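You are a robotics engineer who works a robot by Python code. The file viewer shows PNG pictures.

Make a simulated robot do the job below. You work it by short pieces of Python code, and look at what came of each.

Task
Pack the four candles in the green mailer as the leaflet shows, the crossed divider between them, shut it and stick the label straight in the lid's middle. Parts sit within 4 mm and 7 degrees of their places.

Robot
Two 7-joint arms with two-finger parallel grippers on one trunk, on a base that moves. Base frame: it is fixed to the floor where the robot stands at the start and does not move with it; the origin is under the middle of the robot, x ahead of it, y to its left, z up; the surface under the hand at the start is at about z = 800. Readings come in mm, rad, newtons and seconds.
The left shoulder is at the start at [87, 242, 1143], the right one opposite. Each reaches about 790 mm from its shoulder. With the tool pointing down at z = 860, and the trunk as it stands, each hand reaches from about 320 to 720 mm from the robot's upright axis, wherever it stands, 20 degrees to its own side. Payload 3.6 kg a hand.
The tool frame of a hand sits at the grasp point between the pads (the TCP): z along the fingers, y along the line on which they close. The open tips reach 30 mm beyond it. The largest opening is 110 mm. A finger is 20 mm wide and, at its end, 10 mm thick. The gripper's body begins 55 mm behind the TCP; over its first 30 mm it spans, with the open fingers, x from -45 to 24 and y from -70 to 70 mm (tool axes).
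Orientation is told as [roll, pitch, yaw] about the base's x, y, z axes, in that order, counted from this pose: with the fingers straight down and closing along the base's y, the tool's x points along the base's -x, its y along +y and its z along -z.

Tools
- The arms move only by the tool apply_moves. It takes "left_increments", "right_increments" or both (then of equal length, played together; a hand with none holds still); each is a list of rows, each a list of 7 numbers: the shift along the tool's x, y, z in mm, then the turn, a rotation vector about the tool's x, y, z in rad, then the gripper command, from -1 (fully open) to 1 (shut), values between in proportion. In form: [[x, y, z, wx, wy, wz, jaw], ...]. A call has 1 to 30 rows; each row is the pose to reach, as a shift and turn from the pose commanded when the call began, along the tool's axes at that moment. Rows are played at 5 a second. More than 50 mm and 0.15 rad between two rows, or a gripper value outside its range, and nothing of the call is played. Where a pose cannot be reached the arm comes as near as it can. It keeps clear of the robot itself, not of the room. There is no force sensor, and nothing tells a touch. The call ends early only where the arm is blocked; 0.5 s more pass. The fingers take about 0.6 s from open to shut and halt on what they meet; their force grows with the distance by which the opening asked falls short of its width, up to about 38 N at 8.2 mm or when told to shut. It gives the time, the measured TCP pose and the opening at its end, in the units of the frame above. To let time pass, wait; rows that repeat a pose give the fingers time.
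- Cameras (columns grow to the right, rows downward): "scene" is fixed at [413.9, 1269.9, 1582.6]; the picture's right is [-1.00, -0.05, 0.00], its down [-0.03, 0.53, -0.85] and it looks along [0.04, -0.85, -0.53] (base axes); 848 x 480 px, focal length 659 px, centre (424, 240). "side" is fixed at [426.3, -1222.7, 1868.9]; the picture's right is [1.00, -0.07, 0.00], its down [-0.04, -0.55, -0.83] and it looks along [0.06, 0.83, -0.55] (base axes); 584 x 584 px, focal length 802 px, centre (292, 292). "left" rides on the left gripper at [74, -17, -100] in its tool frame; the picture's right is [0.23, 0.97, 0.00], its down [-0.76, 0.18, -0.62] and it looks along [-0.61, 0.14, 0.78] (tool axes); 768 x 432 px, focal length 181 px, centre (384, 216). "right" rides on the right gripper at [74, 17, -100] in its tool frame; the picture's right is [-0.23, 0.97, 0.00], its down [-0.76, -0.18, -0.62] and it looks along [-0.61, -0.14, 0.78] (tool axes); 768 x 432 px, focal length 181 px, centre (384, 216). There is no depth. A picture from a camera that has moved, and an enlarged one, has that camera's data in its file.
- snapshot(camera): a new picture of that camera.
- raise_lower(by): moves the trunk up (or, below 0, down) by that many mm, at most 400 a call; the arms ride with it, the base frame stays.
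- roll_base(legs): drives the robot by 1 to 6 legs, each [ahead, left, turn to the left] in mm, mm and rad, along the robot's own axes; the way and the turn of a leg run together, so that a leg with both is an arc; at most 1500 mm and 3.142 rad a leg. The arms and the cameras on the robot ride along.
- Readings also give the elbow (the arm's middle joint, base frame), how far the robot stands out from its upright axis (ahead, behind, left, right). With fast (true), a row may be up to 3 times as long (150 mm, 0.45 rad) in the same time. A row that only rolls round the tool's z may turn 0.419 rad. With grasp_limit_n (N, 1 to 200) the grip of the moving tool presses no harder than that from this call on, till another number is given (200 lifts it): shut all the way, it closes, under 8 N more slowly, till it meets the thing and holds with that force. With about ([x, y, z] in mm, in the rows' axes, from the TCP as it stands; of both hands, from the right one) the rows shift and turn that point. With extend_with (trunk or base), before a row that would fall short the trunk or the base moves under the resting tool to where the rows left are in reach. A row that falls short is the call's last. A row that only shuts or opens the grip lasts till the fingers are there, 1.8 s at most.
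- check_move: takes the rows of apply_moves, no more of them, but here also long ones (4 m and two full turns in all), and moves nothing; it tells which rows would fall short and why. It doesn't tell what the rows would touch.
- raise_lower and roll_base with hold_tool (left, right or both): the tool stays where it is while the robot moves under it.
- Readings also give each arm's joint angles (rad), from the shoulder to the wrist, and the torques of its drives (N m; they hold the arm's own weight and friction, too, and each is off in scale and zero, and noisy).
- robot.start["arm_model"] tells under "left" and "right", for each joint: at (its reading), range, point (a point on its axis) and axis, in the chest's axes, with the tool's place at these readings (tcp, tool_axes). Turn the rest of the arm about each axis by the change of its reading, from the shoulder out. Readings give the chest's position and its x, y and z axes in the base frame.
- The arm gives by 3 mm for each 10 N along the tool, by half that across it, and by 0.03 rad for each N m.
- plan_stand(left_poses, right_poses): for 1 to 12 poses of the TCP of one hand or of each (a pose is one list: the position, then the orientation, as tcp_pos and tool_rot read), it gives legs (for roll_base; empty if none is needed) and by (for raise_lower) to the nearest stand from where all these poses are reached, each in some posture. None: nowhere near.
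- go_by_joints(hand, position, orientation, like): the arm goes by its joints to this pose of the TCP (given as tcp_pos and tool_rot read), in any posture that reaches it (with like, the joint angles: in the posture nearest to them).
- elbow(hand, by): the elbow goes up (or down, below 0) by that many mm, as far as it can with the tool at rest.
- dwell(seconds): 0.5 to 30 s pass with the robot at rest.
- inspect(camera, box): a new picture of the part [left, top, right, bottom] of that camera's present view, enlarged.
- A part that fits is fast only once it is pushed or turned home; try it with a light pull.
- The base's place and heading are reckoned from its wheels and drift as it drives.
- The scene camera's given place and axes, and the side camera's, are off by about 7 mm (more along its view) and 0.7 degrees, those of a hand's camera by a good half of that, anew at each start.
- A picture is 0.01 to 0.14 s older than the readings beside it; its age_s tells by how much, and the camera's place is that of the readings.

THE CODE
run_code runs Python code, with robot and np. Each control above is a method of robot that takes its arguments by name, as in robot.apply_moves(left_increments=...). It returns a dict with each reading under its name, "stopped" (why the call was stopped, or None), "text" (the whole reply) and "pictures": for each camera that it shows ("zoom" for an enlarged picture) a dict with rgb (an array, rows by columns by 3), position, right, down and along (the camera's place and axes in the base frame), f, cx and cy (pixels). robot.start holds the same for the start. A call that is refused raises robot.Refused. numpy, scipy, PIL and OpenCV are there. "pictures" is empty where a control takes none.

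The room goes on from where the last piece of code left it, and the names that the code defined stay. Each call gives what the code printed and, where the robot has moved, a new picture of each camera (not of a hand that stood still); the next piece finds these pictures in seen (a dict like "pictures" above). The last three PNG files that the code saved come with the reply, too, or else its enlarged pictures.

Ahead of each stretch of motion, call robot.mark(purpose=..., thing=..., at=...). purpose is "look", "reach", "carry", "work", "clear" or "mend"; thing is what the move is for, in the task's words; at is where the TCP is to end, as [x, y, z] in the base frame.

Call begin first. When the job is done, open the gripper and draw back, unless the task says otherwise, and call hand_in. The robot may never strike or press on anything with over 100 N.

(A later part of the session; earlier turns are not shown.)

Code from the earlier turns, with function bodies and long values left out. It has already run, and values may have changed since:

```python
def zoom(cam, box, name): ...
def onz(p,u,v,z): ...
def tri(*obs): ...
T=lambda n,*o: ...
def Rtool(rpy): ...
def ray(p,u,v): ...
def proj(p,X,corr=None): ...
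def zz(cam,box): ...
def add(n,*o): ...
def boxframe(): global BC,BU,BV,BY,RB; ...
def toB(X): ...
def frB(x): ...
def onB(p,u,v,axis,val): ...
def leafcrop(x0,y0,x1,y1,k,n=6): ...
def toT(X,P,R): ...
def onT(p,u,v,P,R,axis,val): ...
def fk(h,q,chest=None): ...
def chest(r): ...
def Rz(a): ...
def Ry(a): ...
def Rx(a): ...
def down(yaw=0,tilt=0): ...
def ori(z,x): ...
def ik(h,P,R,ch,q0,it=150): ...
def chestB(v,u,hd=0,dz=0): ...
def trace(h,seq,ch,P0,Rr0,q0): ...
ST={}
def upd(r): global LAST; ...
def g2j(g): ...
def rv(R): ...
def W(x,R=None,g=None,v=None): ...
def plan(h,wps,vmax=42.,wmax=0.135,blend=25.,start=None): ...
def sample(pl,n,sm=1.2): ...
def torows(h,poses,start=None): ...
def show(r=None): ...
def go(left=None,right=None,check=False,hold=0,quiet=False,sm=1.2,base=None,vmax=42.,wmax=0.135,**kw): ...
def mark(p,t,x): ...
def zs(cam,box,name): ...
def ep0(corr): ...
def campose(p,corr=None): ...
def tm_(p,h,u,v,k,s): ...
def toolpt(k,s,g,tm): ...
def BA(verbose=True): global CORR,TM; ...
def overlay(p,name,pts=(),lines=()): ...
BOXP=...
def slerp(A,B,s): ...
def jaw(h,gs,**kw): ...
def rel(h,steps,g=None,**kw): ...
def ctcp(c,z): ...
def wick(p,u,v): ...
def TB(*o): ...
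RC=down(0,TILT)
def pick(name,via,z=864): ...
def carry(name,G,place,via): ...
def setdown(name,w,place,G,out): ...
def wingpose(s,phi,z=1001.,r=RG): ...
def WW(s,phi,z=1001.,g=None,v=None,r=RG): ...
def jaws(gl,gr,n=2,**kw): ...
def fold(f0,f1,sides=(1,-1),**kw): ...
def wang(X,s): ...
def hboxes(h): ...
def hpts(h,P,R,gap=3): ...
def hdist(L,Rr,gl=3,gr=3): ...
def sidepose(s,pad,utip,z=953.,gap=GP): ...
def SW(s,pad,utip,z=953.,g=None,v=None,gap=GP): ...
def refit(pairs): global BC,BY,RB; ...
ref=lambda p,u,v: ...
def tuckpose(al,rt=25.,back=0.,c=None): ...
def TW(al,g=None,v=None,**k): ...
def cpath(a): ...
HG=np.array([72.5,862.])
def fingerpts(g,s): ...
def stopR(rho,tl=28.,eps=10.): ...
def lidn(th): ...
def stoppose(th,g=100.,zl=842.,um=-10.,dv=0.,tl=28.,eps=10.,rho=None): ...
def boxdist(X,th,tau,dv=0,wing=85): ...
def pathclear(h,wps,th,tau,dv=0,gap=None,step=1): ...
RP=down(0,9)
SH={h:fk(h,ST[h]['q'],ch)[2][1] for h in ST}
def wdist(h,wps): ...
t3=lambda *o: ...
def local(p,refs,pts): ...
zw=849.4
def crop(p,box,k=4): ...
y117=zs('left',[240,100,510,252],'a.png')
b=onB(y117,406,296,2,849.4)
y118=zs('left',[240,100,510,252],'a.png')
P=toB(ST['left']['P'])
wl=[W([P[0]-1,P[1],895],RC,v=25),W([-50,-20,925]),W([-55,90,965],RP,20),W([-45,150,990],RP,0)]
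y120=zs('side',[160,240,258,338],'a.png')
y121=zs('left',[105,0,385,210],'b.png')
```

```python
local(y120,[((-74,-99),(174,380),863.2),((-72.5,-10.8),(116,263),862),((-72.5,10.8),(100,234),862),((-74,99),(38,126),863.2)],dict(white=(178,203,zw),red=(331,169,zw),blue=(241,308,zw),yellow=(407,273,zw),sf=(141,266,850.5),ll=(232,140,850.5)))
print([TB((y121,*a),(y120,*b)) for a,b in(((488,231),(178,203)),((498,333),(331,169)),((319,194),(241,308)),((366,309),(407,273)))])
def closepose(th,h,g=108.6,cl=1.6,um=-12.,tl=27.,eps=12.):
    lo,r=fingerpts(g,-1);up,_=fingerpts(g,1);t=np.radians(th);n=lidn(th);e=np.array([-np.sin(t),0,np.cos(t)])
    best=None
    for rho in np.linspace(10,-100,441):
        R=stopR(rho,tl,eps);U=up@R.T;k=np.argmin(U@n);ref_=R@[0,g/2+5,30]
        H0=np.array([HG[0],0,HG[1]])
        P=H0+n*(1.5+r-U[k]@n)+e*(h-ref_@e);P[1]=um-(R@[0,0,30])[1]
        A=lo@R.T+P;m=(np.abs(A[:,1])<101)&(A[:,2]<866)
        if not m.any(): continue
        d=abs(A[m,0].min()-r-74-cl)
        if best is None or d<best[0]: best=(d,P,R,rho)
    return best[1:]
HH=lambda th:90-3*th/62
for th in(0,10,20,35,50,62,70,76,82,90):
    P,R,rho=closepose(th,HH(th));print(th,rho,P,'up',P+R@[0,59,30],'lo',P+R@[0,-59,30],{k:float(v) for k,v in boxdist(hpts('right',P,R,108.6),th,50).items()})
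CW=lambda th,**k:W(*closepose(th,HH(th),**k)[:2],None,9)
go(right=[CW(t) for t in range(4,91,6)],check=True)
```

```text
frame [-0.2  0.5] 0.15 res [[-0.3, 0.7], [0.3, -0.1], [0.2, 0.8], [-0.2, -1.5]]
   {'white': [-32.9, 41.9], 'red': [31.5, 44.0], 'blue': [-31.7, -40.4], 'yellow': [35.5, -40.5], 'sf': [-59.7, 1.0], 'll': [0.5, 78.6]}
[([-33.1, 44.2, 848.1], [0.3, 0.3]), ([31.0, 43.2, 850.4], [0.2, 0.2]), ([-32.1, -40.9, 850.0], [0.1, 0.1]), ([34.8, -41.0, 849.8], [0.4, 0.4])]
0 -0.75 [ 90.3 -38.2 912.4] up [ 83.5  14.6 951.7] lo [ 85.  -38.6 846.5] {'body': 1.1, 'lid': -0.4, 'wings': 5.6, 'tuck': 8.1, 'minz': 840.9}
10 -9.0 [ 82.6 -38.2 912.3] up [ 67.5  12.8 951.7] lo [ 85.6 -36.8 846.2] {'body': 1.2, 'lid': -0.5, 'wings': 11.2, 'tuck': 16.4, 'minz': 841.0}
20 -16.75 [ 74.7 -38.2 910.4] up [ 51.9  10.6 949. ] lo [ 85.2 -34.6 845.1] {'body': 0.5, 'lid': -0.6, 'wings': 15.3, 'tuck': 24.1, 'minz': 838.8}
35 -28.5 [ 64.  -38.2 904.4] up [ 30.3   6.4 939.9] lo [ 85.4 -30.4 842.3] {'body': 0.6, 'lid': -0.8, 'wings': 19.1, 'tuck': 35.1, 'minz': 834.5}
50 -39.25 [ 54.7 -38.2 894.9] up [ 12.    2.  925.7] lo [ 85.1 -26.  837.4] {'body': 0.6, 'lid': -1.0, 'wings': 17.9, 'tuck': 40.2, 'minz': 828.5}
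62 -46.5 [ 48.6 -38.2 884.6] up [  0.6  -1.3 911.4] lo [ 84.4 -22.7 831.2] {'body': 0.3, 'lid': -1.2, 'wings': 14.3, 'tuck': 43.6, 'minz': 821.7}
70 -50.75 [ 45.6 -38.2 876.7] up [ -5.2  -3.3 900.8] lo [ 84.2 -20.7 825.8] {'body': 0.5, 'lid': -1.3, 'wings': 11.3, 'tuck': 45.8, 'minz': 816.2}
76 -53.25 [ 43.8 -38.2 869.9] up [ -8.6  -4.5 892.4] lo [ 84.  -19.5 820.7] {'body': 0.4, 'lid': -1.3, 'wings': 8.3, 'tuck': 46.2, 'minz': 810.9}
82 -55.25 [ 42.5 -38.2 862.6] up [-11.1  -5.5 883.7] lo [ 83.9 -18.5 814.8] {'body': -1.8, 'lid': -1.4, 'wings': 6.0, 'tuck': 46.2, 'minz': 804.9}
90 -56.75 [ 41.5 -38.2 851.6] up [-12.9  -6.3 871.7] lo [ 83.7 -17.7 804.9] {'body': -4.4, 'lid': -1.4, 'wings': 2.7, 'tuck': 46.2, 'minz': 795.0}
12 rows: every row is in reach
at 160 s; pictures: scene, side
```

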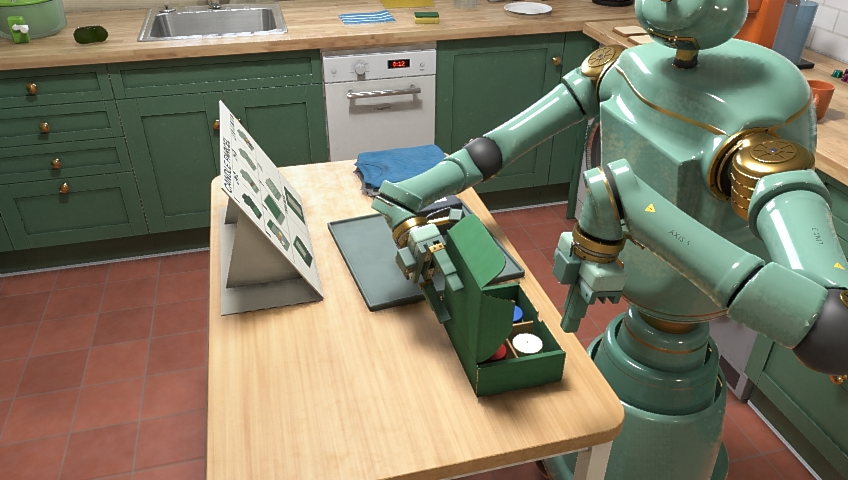

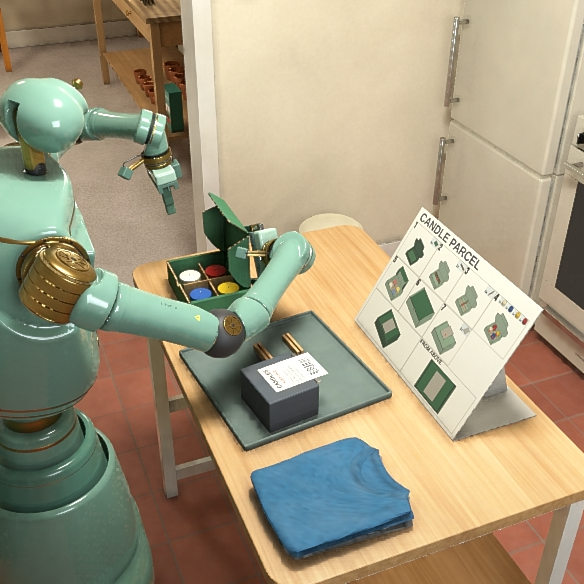

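```python
HH=lambda th:94.
mark('work','mailer lid',closepose(62,94)[0])
go(right=[CW(t) for t in range(2,39,4)])
y123=zs('scene',[430,250,590,405],'a.png');overlay(y123,'a.png',BOXP)
y124=zs('left',[60,0,385,260],'b.png')
y125=zs('right',[100,60,420,260],'c.png')
```

```text
["right joints allow a turn about the tool's z of: [3.142, -3.491]"]
left B [-46.1 151.3 991. ] z [0.153, 0.002, -0.988] x [-0.988, -0.005, -0.153] gap 0.3 q [1.49, 1.2, -1.13, 2.35, 2.23, -2.12, 1.85] elb [-221.  392. 1117.]
right B [ 60.  -39.4 908.9] z [-0.204, 0.872, -0.445] x [-0.828, -0.396, -0.397] gap 108.7 q [1.03, 0.15, -0.87, 1.34, 2.05, -1.41, 0.44] elb [-112. -396.  951.]
t 161.8 stopped None
at 162 s; pictures: scene, right, side, a.png, b.png, c.png
```

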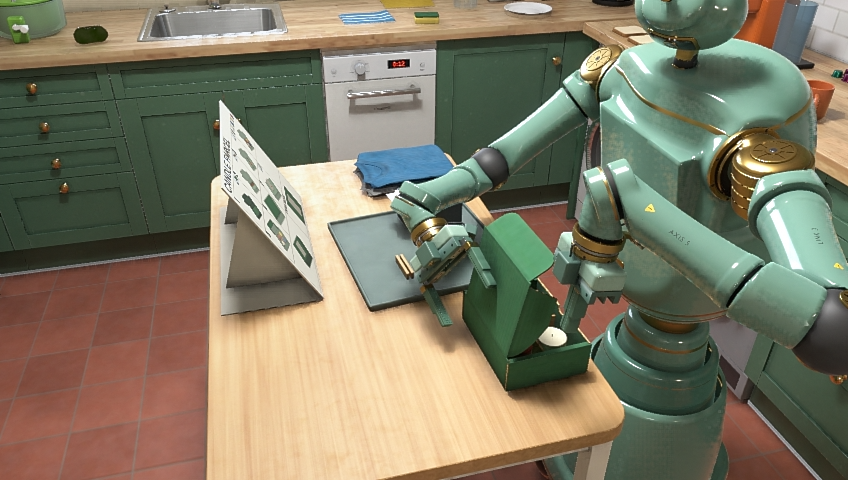

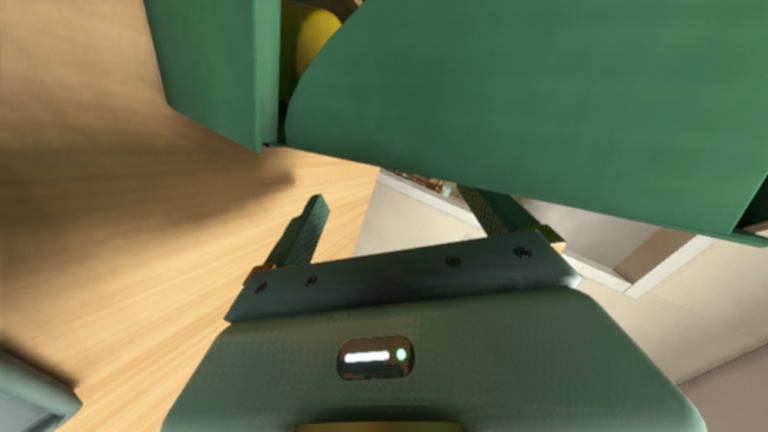

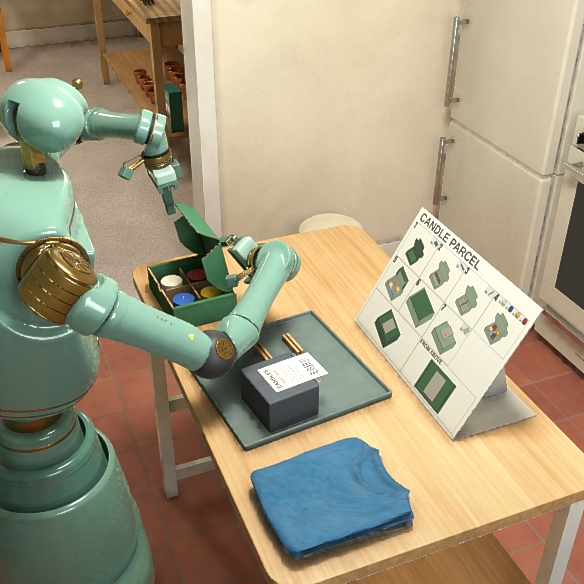

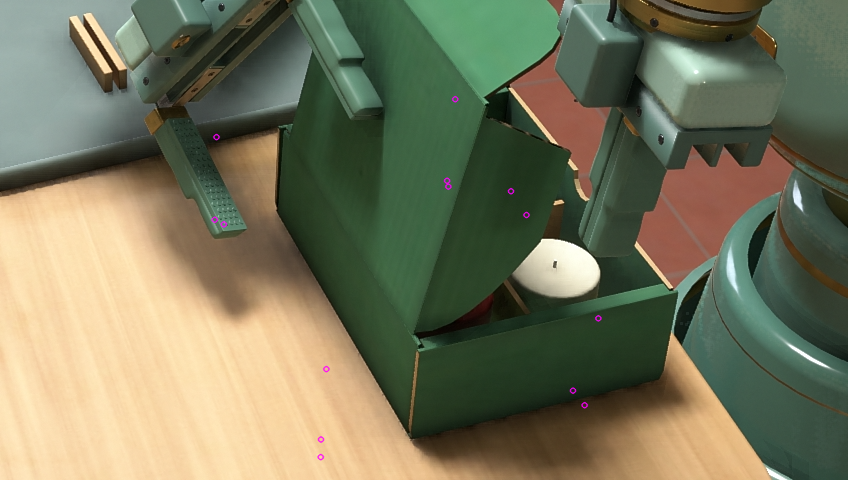

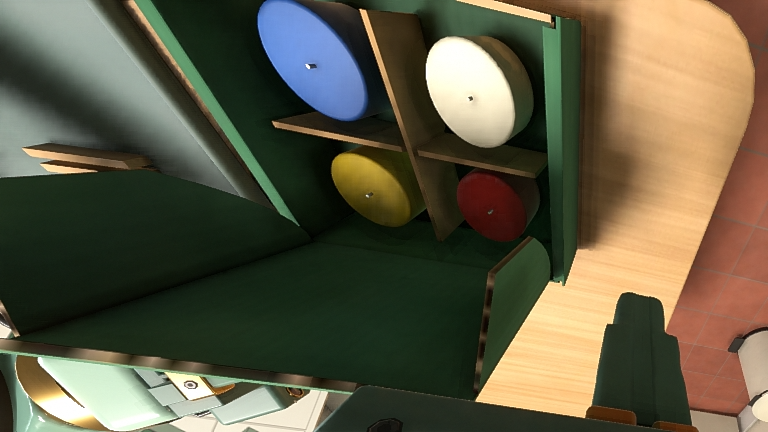

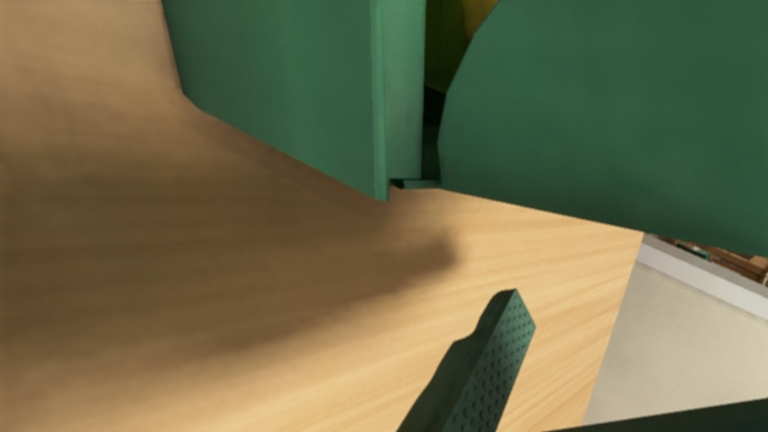

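```python
y126=zs('side',[140,240,238,338],'a.png')
y127=zs('scene',[454,315,595,395],'b.png')
print([ref(*o).round(1).tolist() for o in((y123,677,291),(y123,418,349),(y123,280,127),(y123,512,88))])
print('crease',onB(y123,487,103,1,92),'table edge',onB(y123,770,478,2,801.5),onB(y123,690,365,2,801.5))
```

```text
[[-122.8, 91.0, 863.2], [24.5, 97.9, 863.2], [35.5, -97.8, 863.2], [-111.0, -99.8, 863.2]]
crease [  -1.6   92.  1008.3] table edge [-143.5  171.5  801.5] [-142.4   86.1  801.5]
at 162 s; pictures: a.png, b.png
```

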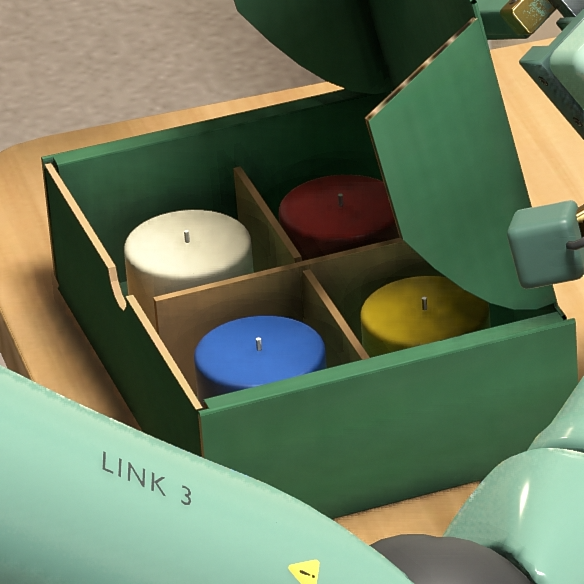

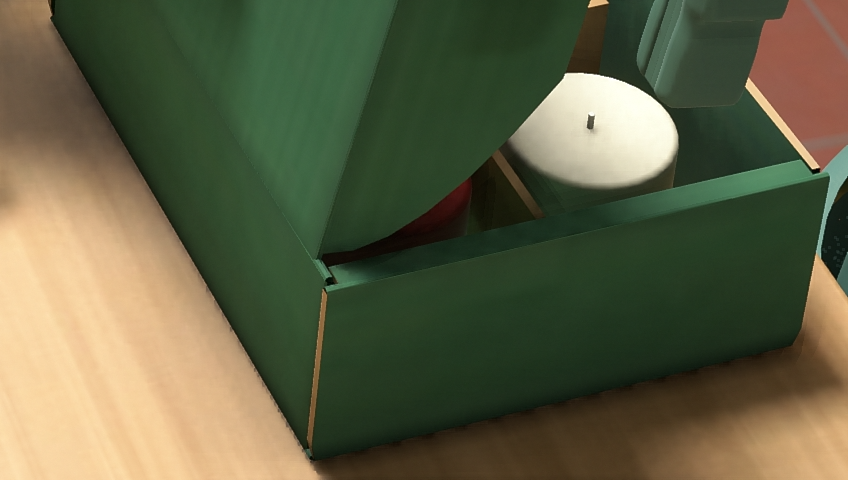

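```python
import inspect as _I
show()
a=robot.snapshot(camera='side'); b=robot.snapshot(camera='scene')
from PIL import Image
Image.fromarray(a['pictures']['side']['rgb']).save('a.png'); Image.fromarray(b['pictures']['scene']['rgb']).save('b.png')
print(BC,BY)
```

```text
left B [-46.1 151.3 991. ] z [0.153, 0.002, -0.988] x [-0.988, -0.005, -0.153] gap 0.3 q [1.49, 1.2, -1.13, 2.35, 2.23, -2.12, 1.85] elb [-221.  392. 1117.]
right B [ 60.  -39.4 908.9] z [-0.204, 0.872, -0.445] x [-0.828, -0.396, -0.397] gap 108.7 q [1.03, 0.15, -0.87, 1.34, 2.05, -1.41, 0.44] elb [-112. -396.  951.]
t 161.8 stopped None
[342.8 378.1 863.2] 0.3182231760005148
at 162 s; pictures: a.png, b.png
```

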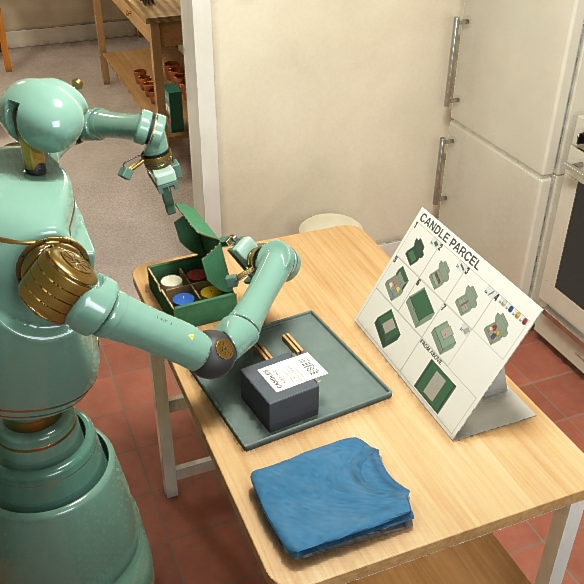

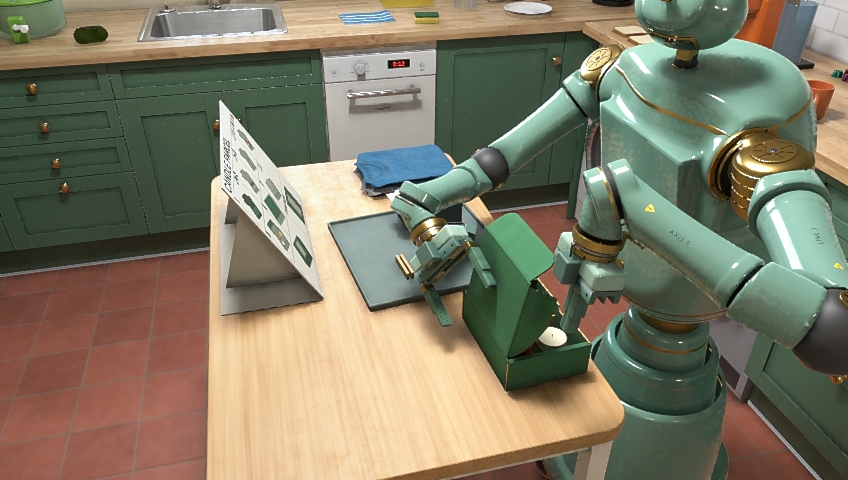

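```python
z1=zs('side',[140,195,280,335],'a.png'); z2=zs('scene',[410,200,630,400],'b.png')
print(local(y126,[((-74,99),(41,158),863.2),((-74,-99),(200,411),863.2),((74,-99),(575,318),863.2)],{'cream':(187,232,849.4),'red':(341,194,849.4),'blue':(259,338,849.4),'yellow':(424,298,849.4),'shortfront':(157,298,850.5),'longleft':(238,168,850.5)}))
```

```text
 frame [-43.8  -2.6] 3.59 res [[-0.1, -0.8], [-0.2, 1.0], [0.3, -0.2]]
   {'cream': [-33.2, 42.2], 'red': [31.5, 43.1], 'blue': [-32.5, -41.3], 'yellow': [34.4, -42.0], 'shortfront': [-59.3, 0.2], 'longleft': [0.3, 77.6]}
None
at 162 s; pictures: a.png, b.png
```

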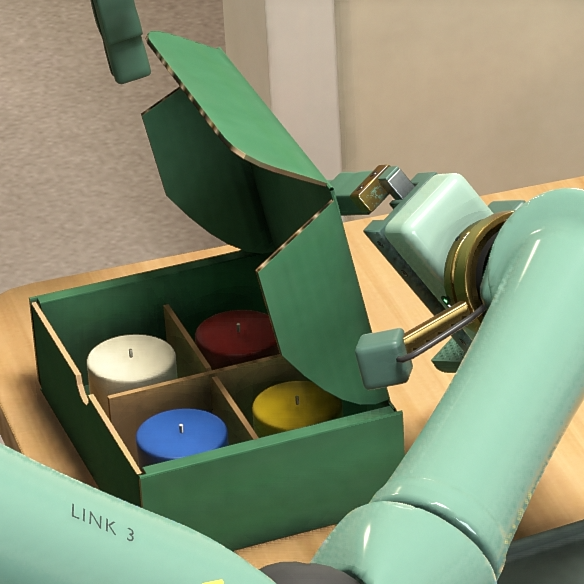

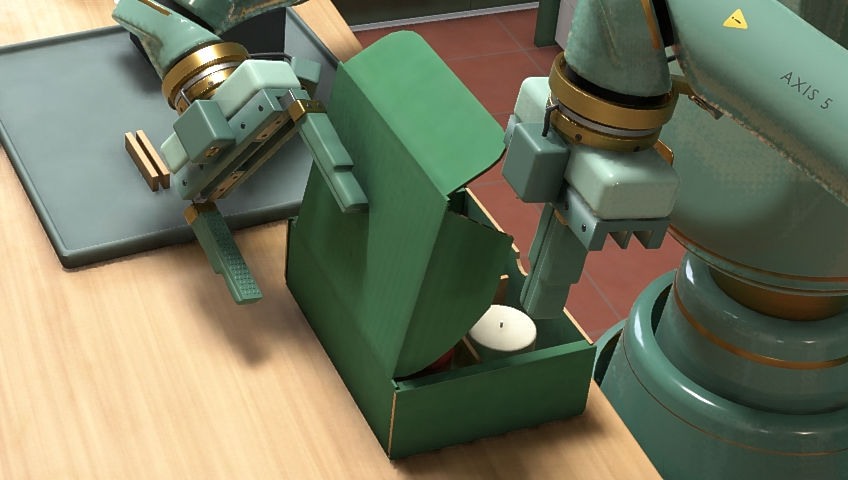

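```python
def stopL(tl,eps,rho=0):
    t,e=np.radians([tl,eps]);z=np.array([np.sin(e)*np.cos(t),-np.cos(e)*np.cos(t),-np.sin(t)])
    return ori(z,(-1,0,0))@Rz(rho)
def boxdist2(X,th,tau,c,yaw):
    return boxdist((X-[c[0],c[1],0])@Rz(yaw),th,tau)
for tl,eps in((20,28),(22,30),(25,28),(28,26)):
    R=stopL(tl,eps);F=hpts('left',np.zeros(3),R);tip=F[(F@R[:,2])>20];k=tip[np.argmax(tip[:,0])]
    for nm,c,yaw,th,cv in(('start',(-43.8,-2.6),3.5,10,-121.),('end',(0,0),0,38,-74.),('62',(0,0),0,62,-74.)):
        P=np.array([cv,6,845])-k
        X=hpts('left',P,R);Xb=X[((X-P)@R[:,2])<-50]
        print(tl,eps,nm,P.round(0),'wrist',int(np.linalg.norm(P-190*R[:,2]-toB(SH['left']))),boxdist2(Xb,th,49,c,yaw), boxdist2(X,th,49,c,yaw)['tuck'])
r=robot.check_move(left_increments=[[0,0,0,0,0,0,1]]);print(r['text'])
```

```text
20 28 start [-143.   26.  855.] wrist 267 {'body': np.float64(11.8), 'lid': np.float64(139.7), 'wings': np.float64(89.1), 'tuck': np.float64(136.9), 'minz': np.float64(812.8)} 136.9
20 28 end [-96.  26. 855.] wrist 293 {'body': np.float64(7.9), 'lid': np.float64(91.0), 'wings': np.float64(42.9), 'tuck': np.float64(51.8), 'minz': np.float64(812.8)} 51.8
20 28 62 [-96.  26. 855.] wrist 293 {'body': np.float64(7.9), 'lid': np.float64(35.3), 'wings': np.float64(9.7), 'tuck': np.float64(0.1), 'minz': np.float64(812.8)} 0.1
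22 30 start [-144.   25.  856.] wrist 257 {'body': np.float64(13.2), 'lid': np.float64(141.6), 'wings': np.float64(91.0), 'tuck': np.float64(137.4), 'minz': np.float64(815.7)} 137.4
22 30 end [-97.  25. 856.] wrist 283 {'body': np.float64(10.5), 'lid': np.float64(92.0), 'wings': np.float64(42.6), 'tuck': np.float64(51.7), 'minz': np.float64(815.7)} 51.7
22 30 62 [-97.  25. 856.] wrist 283 {'body': np.float64(10.5), 'lid': np.float64(34.9), 'wings': np.float64(12.3), 'tuck': np.float64(1.3), 'minz': np.float64(815.7)} 1.3
25 28 start [-143.   26.  857.] wrist 253 {'body': np.float64(13.4), 'lid': np.float64(137.0), 'wings': np.float64(86.5), 'tuck': np.float64(133.0), 'minz': np.float64(821.1)} 133.0
25 28 end [-96.  26. 857.] wrist 280 {'body': np.float64(10.7), 'lid': np.float64(87.5), 'wings': np.float64(37.2), 'tuck': np.float64(47.3), 'minz': np.float64(821.1)} 47.3
25 28 62 [-96.  26. 857.] wrist 280 {'body': np.float64(10.7), 'lid': np.float64(29.3), 'wings': np.float64(8.8), 'tuck': np.float64(-0.5), 'minz': np.float64(821.1)} -0.5
28 26 start [-142.   26.  858.] wrist 249 {'body': np.float64(14.7), 'lid': np.float64(132.5), 'wings': np.float64(82.0), 'tuck': np.float64(128.4), 'minz': np.float64(826.6)} 128.4
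28 26 end [-95.  26. 858.] wrist 278 {'body': np.float64(14.0), 'lid': np.float64(82.0), 'wings': np.float64(31.7), 'tuck': np.float64(42.5), 'minz': np.float64(826.6)} 42.5
28 26 62 [-95.  26. 858.] wrist 278 {'body': np.float64(14.0), 'lid': np.float64(23.8), 'wings': np.float64(5.4), 'tuck': np.float64(-1.2), 'minz': np.float64(826.6)} -1.2
every row is in reach
at 162 s; pictures: scene, side
```

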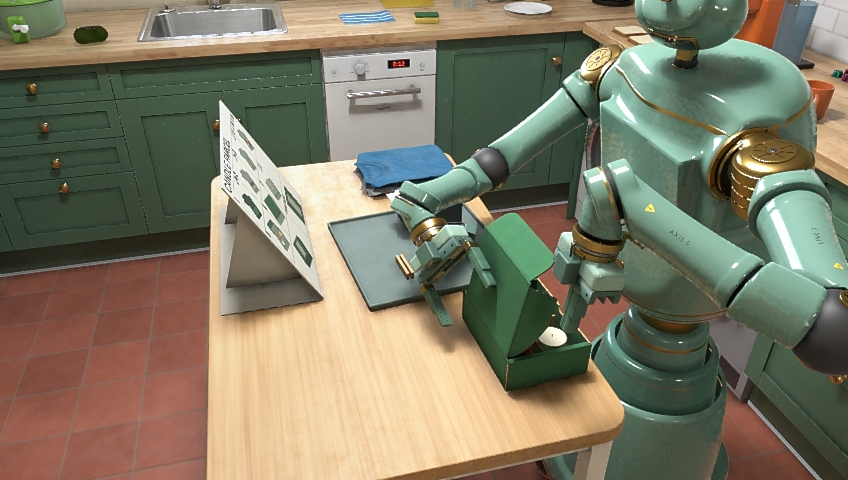

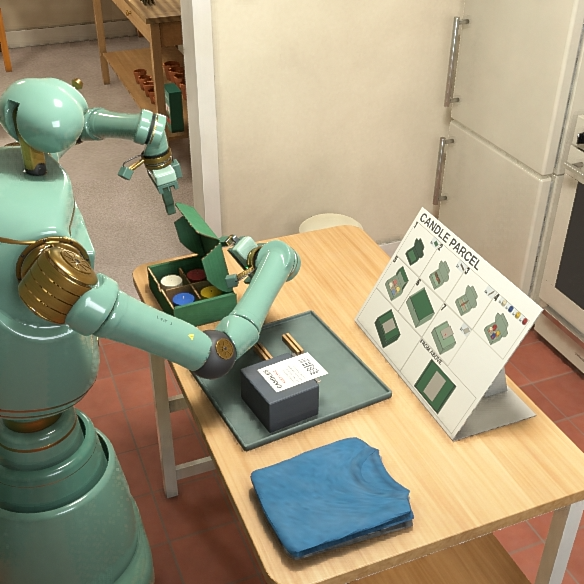

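```python
def pathclear2(h,wps,th,tau,c,yaw,gap=None):
    pl=plan(h,wps);n=int(np.ceil(pl[0][-1]+1.2));res=[]
    for p,r,j in sample(pl,n):
        res.append(boxdist2(hpts(h,toB(p),RB.T@r,gap or (1-j)*55+.1),th,tau,c,yaw))
    print(h,{k:[float(x[k]) for x in res] for k in res[0]})
RS=stopL(20,30);F=hpts('left',np.zeros(3),RS,0.3);tip=F[(F@RS[:,2])>20];kS=tip[np.argmax(tip[:,0])];print(kS)
PS=lambda v,u,z=845:np.array([v,u,z])-kS
wp=[W((-75,160,925),slerp(RP,RS,.62)),W((-156,150,868),RS),W(PS(-128,2),RS,None,35)]
pathclear2('left',wp,10,49,(-43.8,-2.6),3.5);wdist('left',wp)
go(left=wp,check=True);print(PS(-128,2))
```

```text
[ 22.9 -20.   -8.6]
left {'body': [102.3, 92.6, 83.3, 74.6, 66.7, 59.2, 49.0, 38.5, 32.0, 23.8, 7.8, 8.5, 9.2, 9.5], 'lid': [54.7, 56.9, 61.7, 69.1, 76.3, 81.6, 96.2, 117.2, 139.7, 151.8, 150.6, 152.0, 150.3, 149.9], 'wings': [44.5, 46.7, 45.9, 45.5, 45.9, 47.3, 54.2, 70.4, 90.8, 101.4, 100.1, 106.2, 99.5, 99.4], 'tuck': [21.9, 27.3, 36.2, 47.8, 61.2, 76.6, 96.6, 122.7, 152.0, 164.9, 152.2, 144.1, 144.0, 145.3], 'minz': [954.2, 941.9, 929.8, 918.3, 907.4, 896.7, 883.5, 869.4, 843.3, 825.4, 820.5, 816.6, 812.9, 811.2]}
[283, 275, 271, 270, 272, 278, 279, 282, 293, 297, 283, 270, 262, 260]
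14 rows: every row is in reach
[-150.9   22.   853.6]
at 162 s; pictures: scene, side
```

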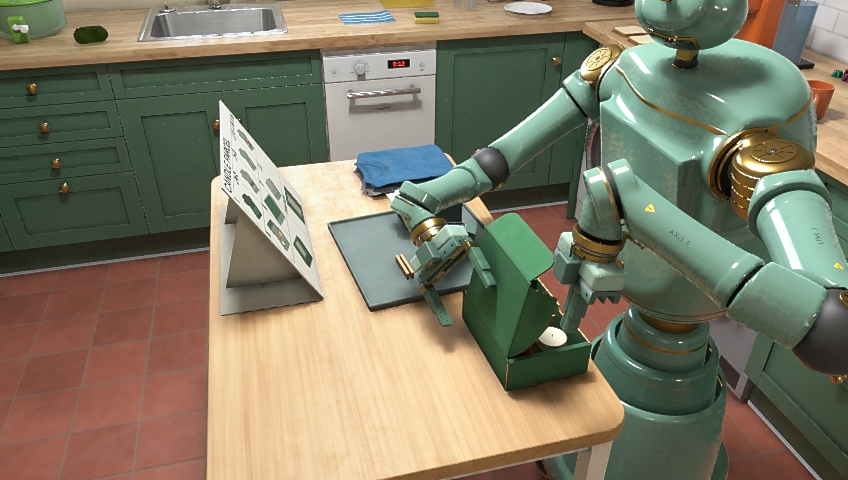

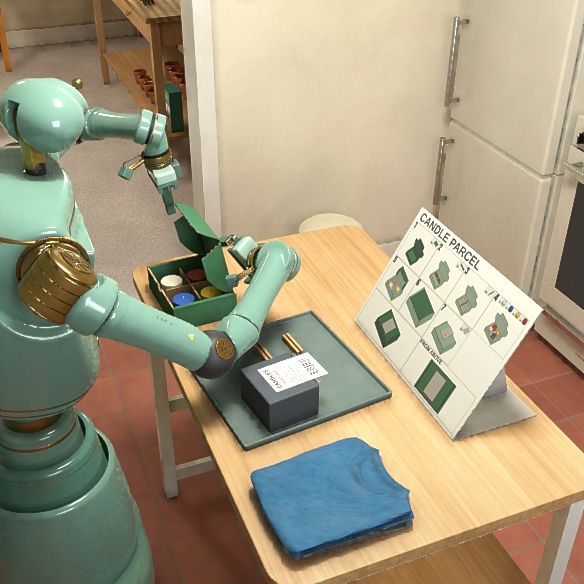

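```python
wp=[W((-75,160,925),slerp(RP,RS,.62)),W((-161,150,869),RS),W(PS(-128,1,846),RS,None,35),W(PS(-119,1,846),RS,None,6),W(PS(-96,4,846),RS,None,4)]
mark('mend','mailer (push back and steady it)',PS(-96,4,846))
r=go(left=wp)
z1=zs('side',[140,195,280,335],'a.png'); z2=zs('scene',[410,200,630,400],'b.png')
```

```text
["left joints allow a turn about the tool's z of: [2.094, -2.269]"]
left B [-119.9   23.8  852.6] z [0.462, -0.817, -0.344] x [-0.887, -0.426, -0.18] gap 0.3 q [-0.35, 0.09, 0.23, 2.38, 1.75, -1.54, 0.7] elb [-487.  148.  861.]
right B [ 59.8 -37.5 909.6] z [-0.2, 0.872, -0.447] x [-0.83, -0.393, -0.396] gap 108.1 q [1.03, 0.15, -0.87, 1.33, 2.05, -1.41, 0.44] elb [-115. -396.  946.]
t 167.4 stopped None
at 167 s; pictures: scene, left, side, a.png, b.png
```

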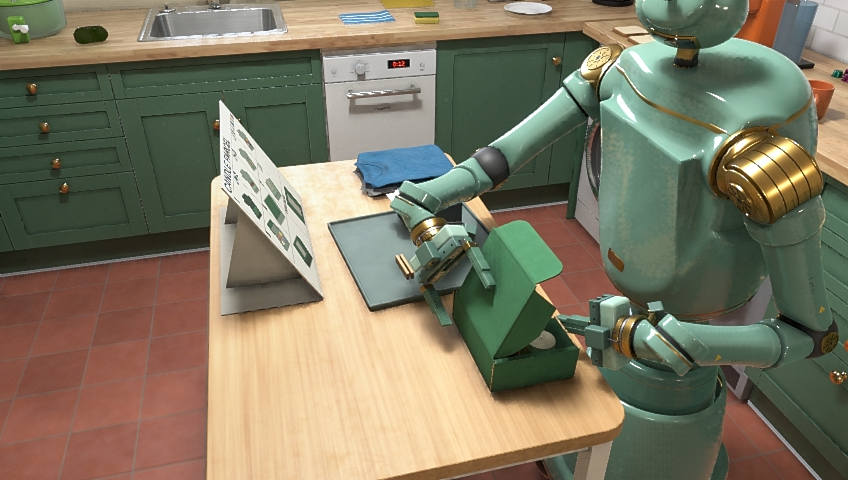

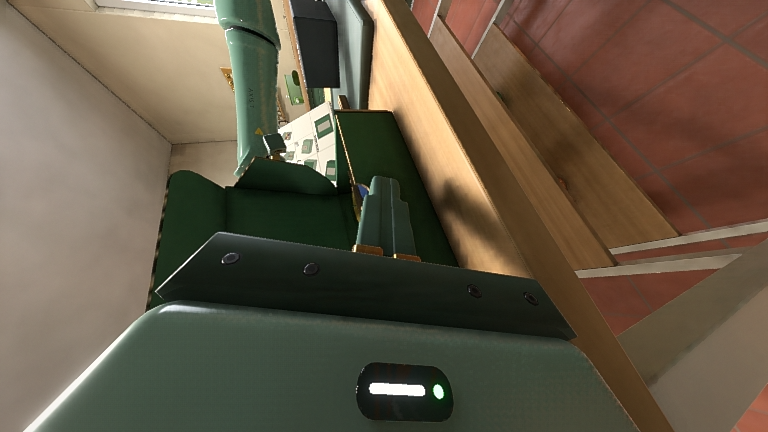

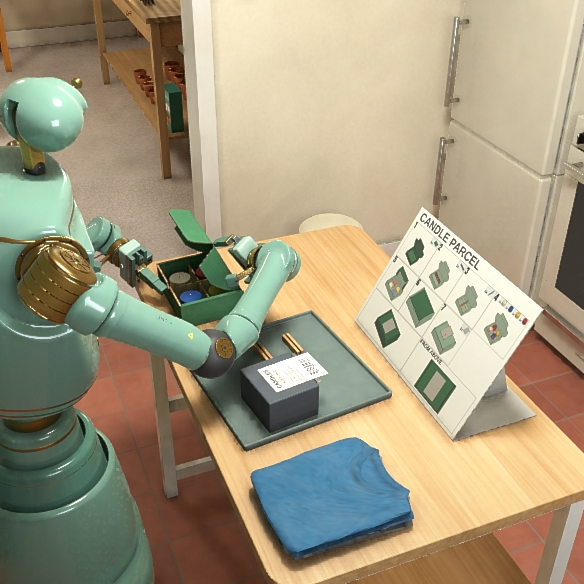

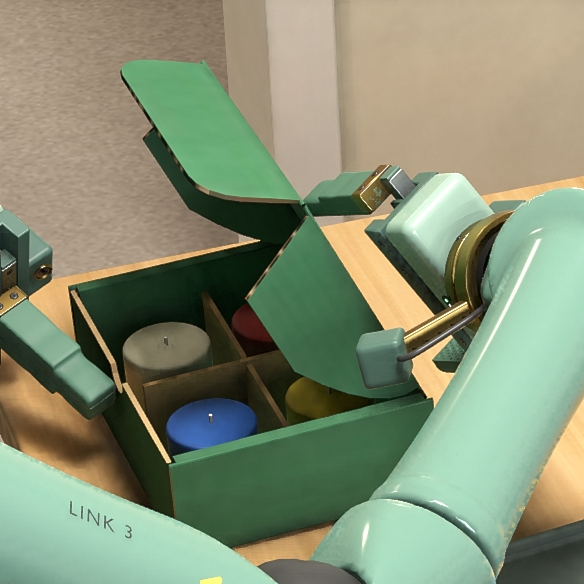

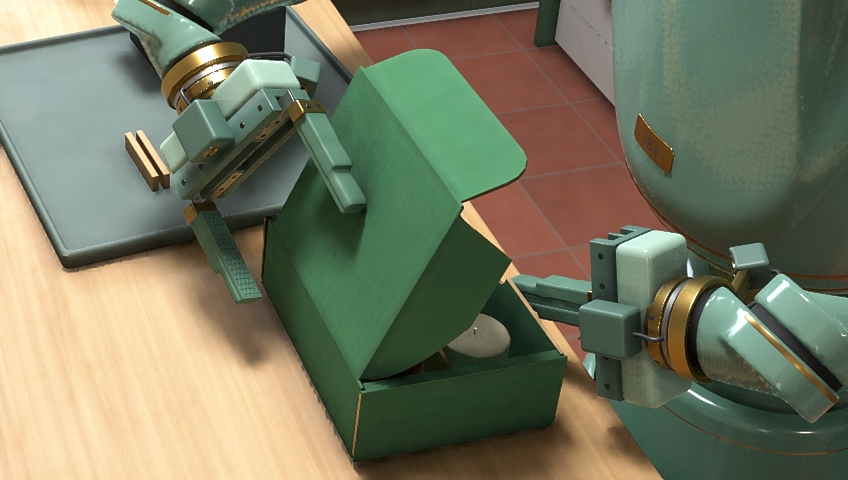

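```python
local(z1,[((-74,99),(70,286),863.2),((-74,-99),(172,461),863.2),((74,-99),(431,398),863.2)],{'cream':(165,337,849.4),'blue':(211,413,849.4),'lidR':(302,203,990)})
local(z2,[((-74,99),(566,356),863.2),((74,99),(360,390),863.2),((74,-99),(265,218),863.2)],{'cream':(476,328,849.4)})
print(TB((z1,302,203),(z2,361,68)))
z3=zs('side',[200,260,260,310],'a.png'); z4=zs('scene',[490,340,570,390],'b.png')
```

```text
frame [-22.3   2.7] 2.46 res [[1.6, -3.1], [-0.5, 1.2], [-1.1, 1.9]]
   {'cream': [-34.0, 42.7], 'blue': [-35.1, -42.2], 'lidR': [11.9, -78.4]}
 frame [-24.1  -5.1] 0.51 res [[0.6, 2.2], [-2.3, -2.9], [1.7, 0.7]]
   {'cream': [-34.4, 44.7]}
([-9.9, -85.7, 996.2], [0.2, 0.2])
at 167 s; pictures: a.png, b.png
```

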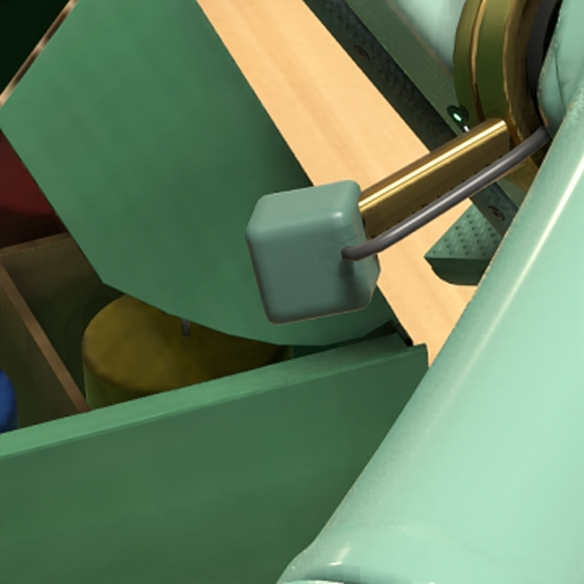

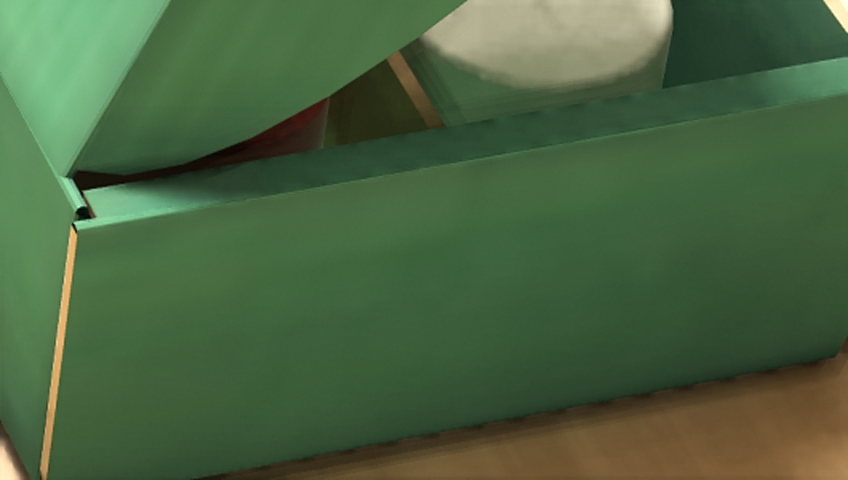

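```python
print('FL',TB((z1,70,286),(z2,566,356)))
print('BR',TB((z1,431,398),(z2,265,218)))
print('cream',TB((z1,165,337),(z2,476,328)))
print('BL top',onB(z4,73,224,1,99.),'BL bottom',onB(z2,354,460,1,99.),'FL bottom',onB(z2,555,424,1,99.),'FL top',onB(z2,566,356,1,99.))
z5=zs('scene',[470,310,600,410],'a.png');z6=zs('left',[280,70,480,270],'b.png')
```

```text
FL ([-98.7, 95.4, 863.1], [0.2, 0.2])
BR ([53.5, -97.3, 867.3], [0.6, 0.6])
cream ([-58.4, 41.1, 851.0], [0.3, 0.3])
BL top [ 49.5  99.  868.7] BL bottom [ 50.1  99.  807.7] FL bottom [-96.7  99.  804.6] FL top [-96.2  99.  866.7]
at 167 s; pictures: a.png, b.png
```

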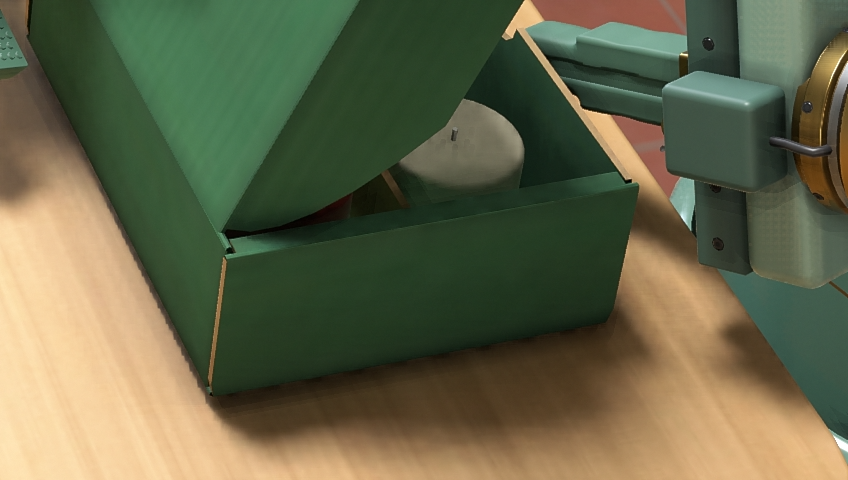

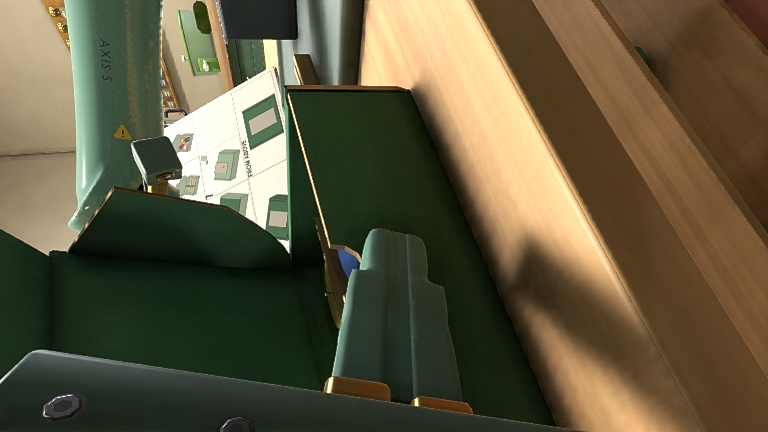

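```python
P,R=toB(ST['right']['P']),RB.T@ST['right']['R'];ref_=P+R@[0,108.1/2+5,30];print(ref_)
t=np.radians(24.3);e=np.array([-np.sin(t),0,np.cos(t)]);H=np.array([48.5,0,866.3]);up,_=fingerpts(108.1,1);U=up@R.T+P
print('h',(ref_-H)@e,'gap to lid',((U-H)@lidn(24.3)).min()-2-1.5)
for g in(108.6,98,90):
  for th in(31,40,52,62,70,78,82):
    P_,R_,rho=closepose(th,76,g=g);X=hpts('right',P_,R_,g);lo=fingerpts(g,-1)[0]@R_.T+P_;m=(np.abs(lo[:,1])<101)&(lo[:,2]<866);k=np.argmin(np.where(m,lo[:,0],999))
    Xb=X[((X-P_)@R_[:,2])<-55]
    print(g,th,P_.round(0),rho,'lowcontact',lo[k].round(0),'minz',X[:,2].min().round(0),{a:float(b) for a,b in boxdist(Xb,th,49).items()})
print(closepose(38,94)[2])
```

```text
[ 23.    5.9 943.6]
h 80.92972785091327 gap to lid -1.979617643458301
108.6 31 [ 70. -38. 895.] -22.0 lowcontact [ 78. -36. 832.] minz 824.0 {'body': 16.3, 'lid': 15.7, 'wings': 15.1, 'tuck': 40.8, 'minz': 856.8}
108.6 40 [ 65. -38. 891.] -27.75 lowcontact [ 78. -35. 829.] minz 821.0 {'body': 13.7, 'lid': 16.6, 'wings': 15.0, 'tuck': 46.8, 'minz': 854.0}
108.6 52 [ 58. -38. 884.] -35.0 lowcontact [ 78. -32. 824.] minz 816.0 {'body': 9.6, 'lid': 15.7, 'wings': 13.1, 'tuck': 54.7, 'minz': 849.1}
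108.6 62 [ 54. -38. 876.] -40.25 lowcontact [ 78. -30. 818.] minz 810.0 {'body': 4.6, 'lid': 13.4, 'wings': 10.7, 'tuck': 60.7, 'minz': 842.8}
108.6 70 [ 51. -38. 869.] -43.75 lowcontact [ 77. -29. 812.] minz 804.0 {'body': 2.1, 'lid': 10.5, 'wings': 8.0, 'tuck': 65.2, 'minz': 836.5}
108.6 78 [ 49. -38. 861.] -46.75 lowcontact [ 78. -27. 805.] minz 798.0 {'body': -1.4, 'lid': 6.5, 'wings': 5.1, 'tuck': 69.3, 'minz': 829.3}
108.6 82 [ 48. -38. 856.] -47.75 lowcontact [ 78. -27. 801.] minz 794.0 {'body': -2.2, 'lid': 5.0, 'wings': 4.1, 'tuck': 71.1, 'minz': 825.1}
98 31 [ 70. -38. 900.] -24.25 lowcontact [ 78. -34. 842.] minz 834.0 {'body': 19.1, 'lid': 18.0, 'wings': 17.8, 'tuck': 37.7, 'minz': 865.3}
98 40 [ 65. -38. 896.] -30.75 lowcontact [ 78. -32. 839.] minz 831.0 {'body': 16.3, 'lid': 19.7, 'wings': 18.5, 'tuck': 44.0, 'minz': 861.6}
98 52 [ 58. -38. 889.] -38.75 lowcontact [ 77. -29. 835.] minz 827.0 {'body': 11.7, 'lid': 19.1, 'wings': 17.3, 'tuck': 52.2, 'minz': 855.9}
98 62 [ 54. -38. 882.] -45.0 lowcontact [ 78. -27. 830.] minz 822.0 {'body': 7.6, 'lid': 16.5, 'wings': 15.4, 'tuck': 58.7, 'minz': 850.5}
98 70 [ 51. -38. 876.] -49.25 lowcontact [ 78. -26. 825.] minz 818.0 {'body': 4.7, 'lid': 13.5, 'wings': 12.7, 'tuck': 63.5, 'minz': 845.2}
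98 78 [ 48. -38. 868.] -52.75 lowcontact [ 78. -24. 819.] minz 812.0 {'body': 0.5, 'lid': 9.8, 'wings': 10.1, 'tuck': 67.9, 'minz': 839.0}
98 82 [ 48. -38. 863.] -54.0 lowcontact [ 78. -24. 815.] minz 808.0 {'body': -0.5, 'lid': 7.9, 'wings': 7.9, 'tuck': 69.9, 'minz': 835.2}
90 31 [ 70. -38. 904.] -26.25 lowcontact [ 77. -32. 849.] minz 841.0 {'body': 21.4, 'lid': 19.5, 'wings': 19.9, 'tuck': 35.4, 'minz': 869.1}
90 40 [ 64. -38. 900.] -33.5 lowcontact [ 78. -30. 847.] minz 839.0 {'body': 19.5, 'lid': 22.0, 'wings': 21.5, 'tuck': 41.8, 'minz': 866.0}
90 52 [ 58. -38. 894.] -42.5 lowcontact [ 78. -27. 843.] minz 836.0 {'body': 15.7, 'lid': 22.2, 'wings': 21.1, 'tuck': 50.2, 'minz': 861.5}
90 62 [ 53. -38. 887.] -49.5 lowcontact [ 78. -25. 839.] minz 832.0 {'body': 11.7, 'lid': 19.2, 'wings': 19.4, 'tuck': 57.0, 'minz': 857.2}
90 70 [ 50. -38. 881.] -54.5 lowcontact [ 78. -23. 835.] minz 828.0 {'body': 7.2, 'lid': 15.9, 'wings': 17.3, 'tuck': 62.2, 'minz': 853.1}
90 78 [ 48. -38. 874.] -58.5 lowcontact [ 78. -21. 830.] minz 823.0 {'body': 2.7, 'lid': 12.1, 'wings': 14.5, 'tuck': 66.9, 'minz': 847.2}
90 82 [ 47. -38. 870.] -60.25 lowcontact [ 78. -21. 827.] minz 820.0 {'body': 1.7, 'lid': 10.6, 'wings': 12.7, 'tuck': 69.0, 'minz': 841.6}
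-32.75
at 167 s; pictures: none, as the robot has not moved
```

```python
def touchP(th,h,R,g,dv,u):
    up,r=fingerpts(g,1);t=np.radians(th);n=lidn(th);e=np.array([-np.sin(t),0,np.cos(t)]);U=up@R.T;ref_=R@[0,g/2+5,30]
    P=np.array([HG[0]+dv,0,HG[1]])+n*(1.5+r-(U@n).min())+e*(h-ref_@e);P[1]=u;return P
Rr0=closepose(38,94)[1];Pn=toB(ST['right']['P'])
P1=touchP(33.5,78.5,Rr0,98,-13,-37);print(Pn,P1)
mark('work','mailer lid (fold it shut)',P1)
r=go(left=[W(PS(-86.5,4,846),RS,None,2.5)],right=[W(Pn+[0,0,-.5],Rr0,98,1),W(P1,Rr0,None,3)])
z1=zs('side',[140,195,280,335],'a.png'); z2=zs('scene',[430,280,610,410],'b.png')
```

```text
[ 59.8 -37.5 909.6] [ 59.2 -37.  903.1]
["left joints allow a turn about the tool's z of: [2.269, -2.269]", "right joints allow a turn about the tool's z of: [3.142, -3.491]"]
left B [-109.9   23.5  855.7] z [0.47, -0.813, -0.342] x [-0.882, -0.433, -0.185] gap 0.3 q [-0.31, 0.08, 0.22, 2.37, 1.74, -1.56, 0.73] elb [-480.  145.  855.]
right B [ 59.4 -37.3 903.6] z [-0.205, 0.877, -0.435] x [-0.824, -0.395, -0.407] gap 98.2 q [1.01, 0.14, -0.87, 1.32, 2.06, -1.41, 0.41] elb [-119. -395.  941.]
t 169.1 stopped None
at 169 s; pictures: scene, right, left, side, a.png, b.png
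```

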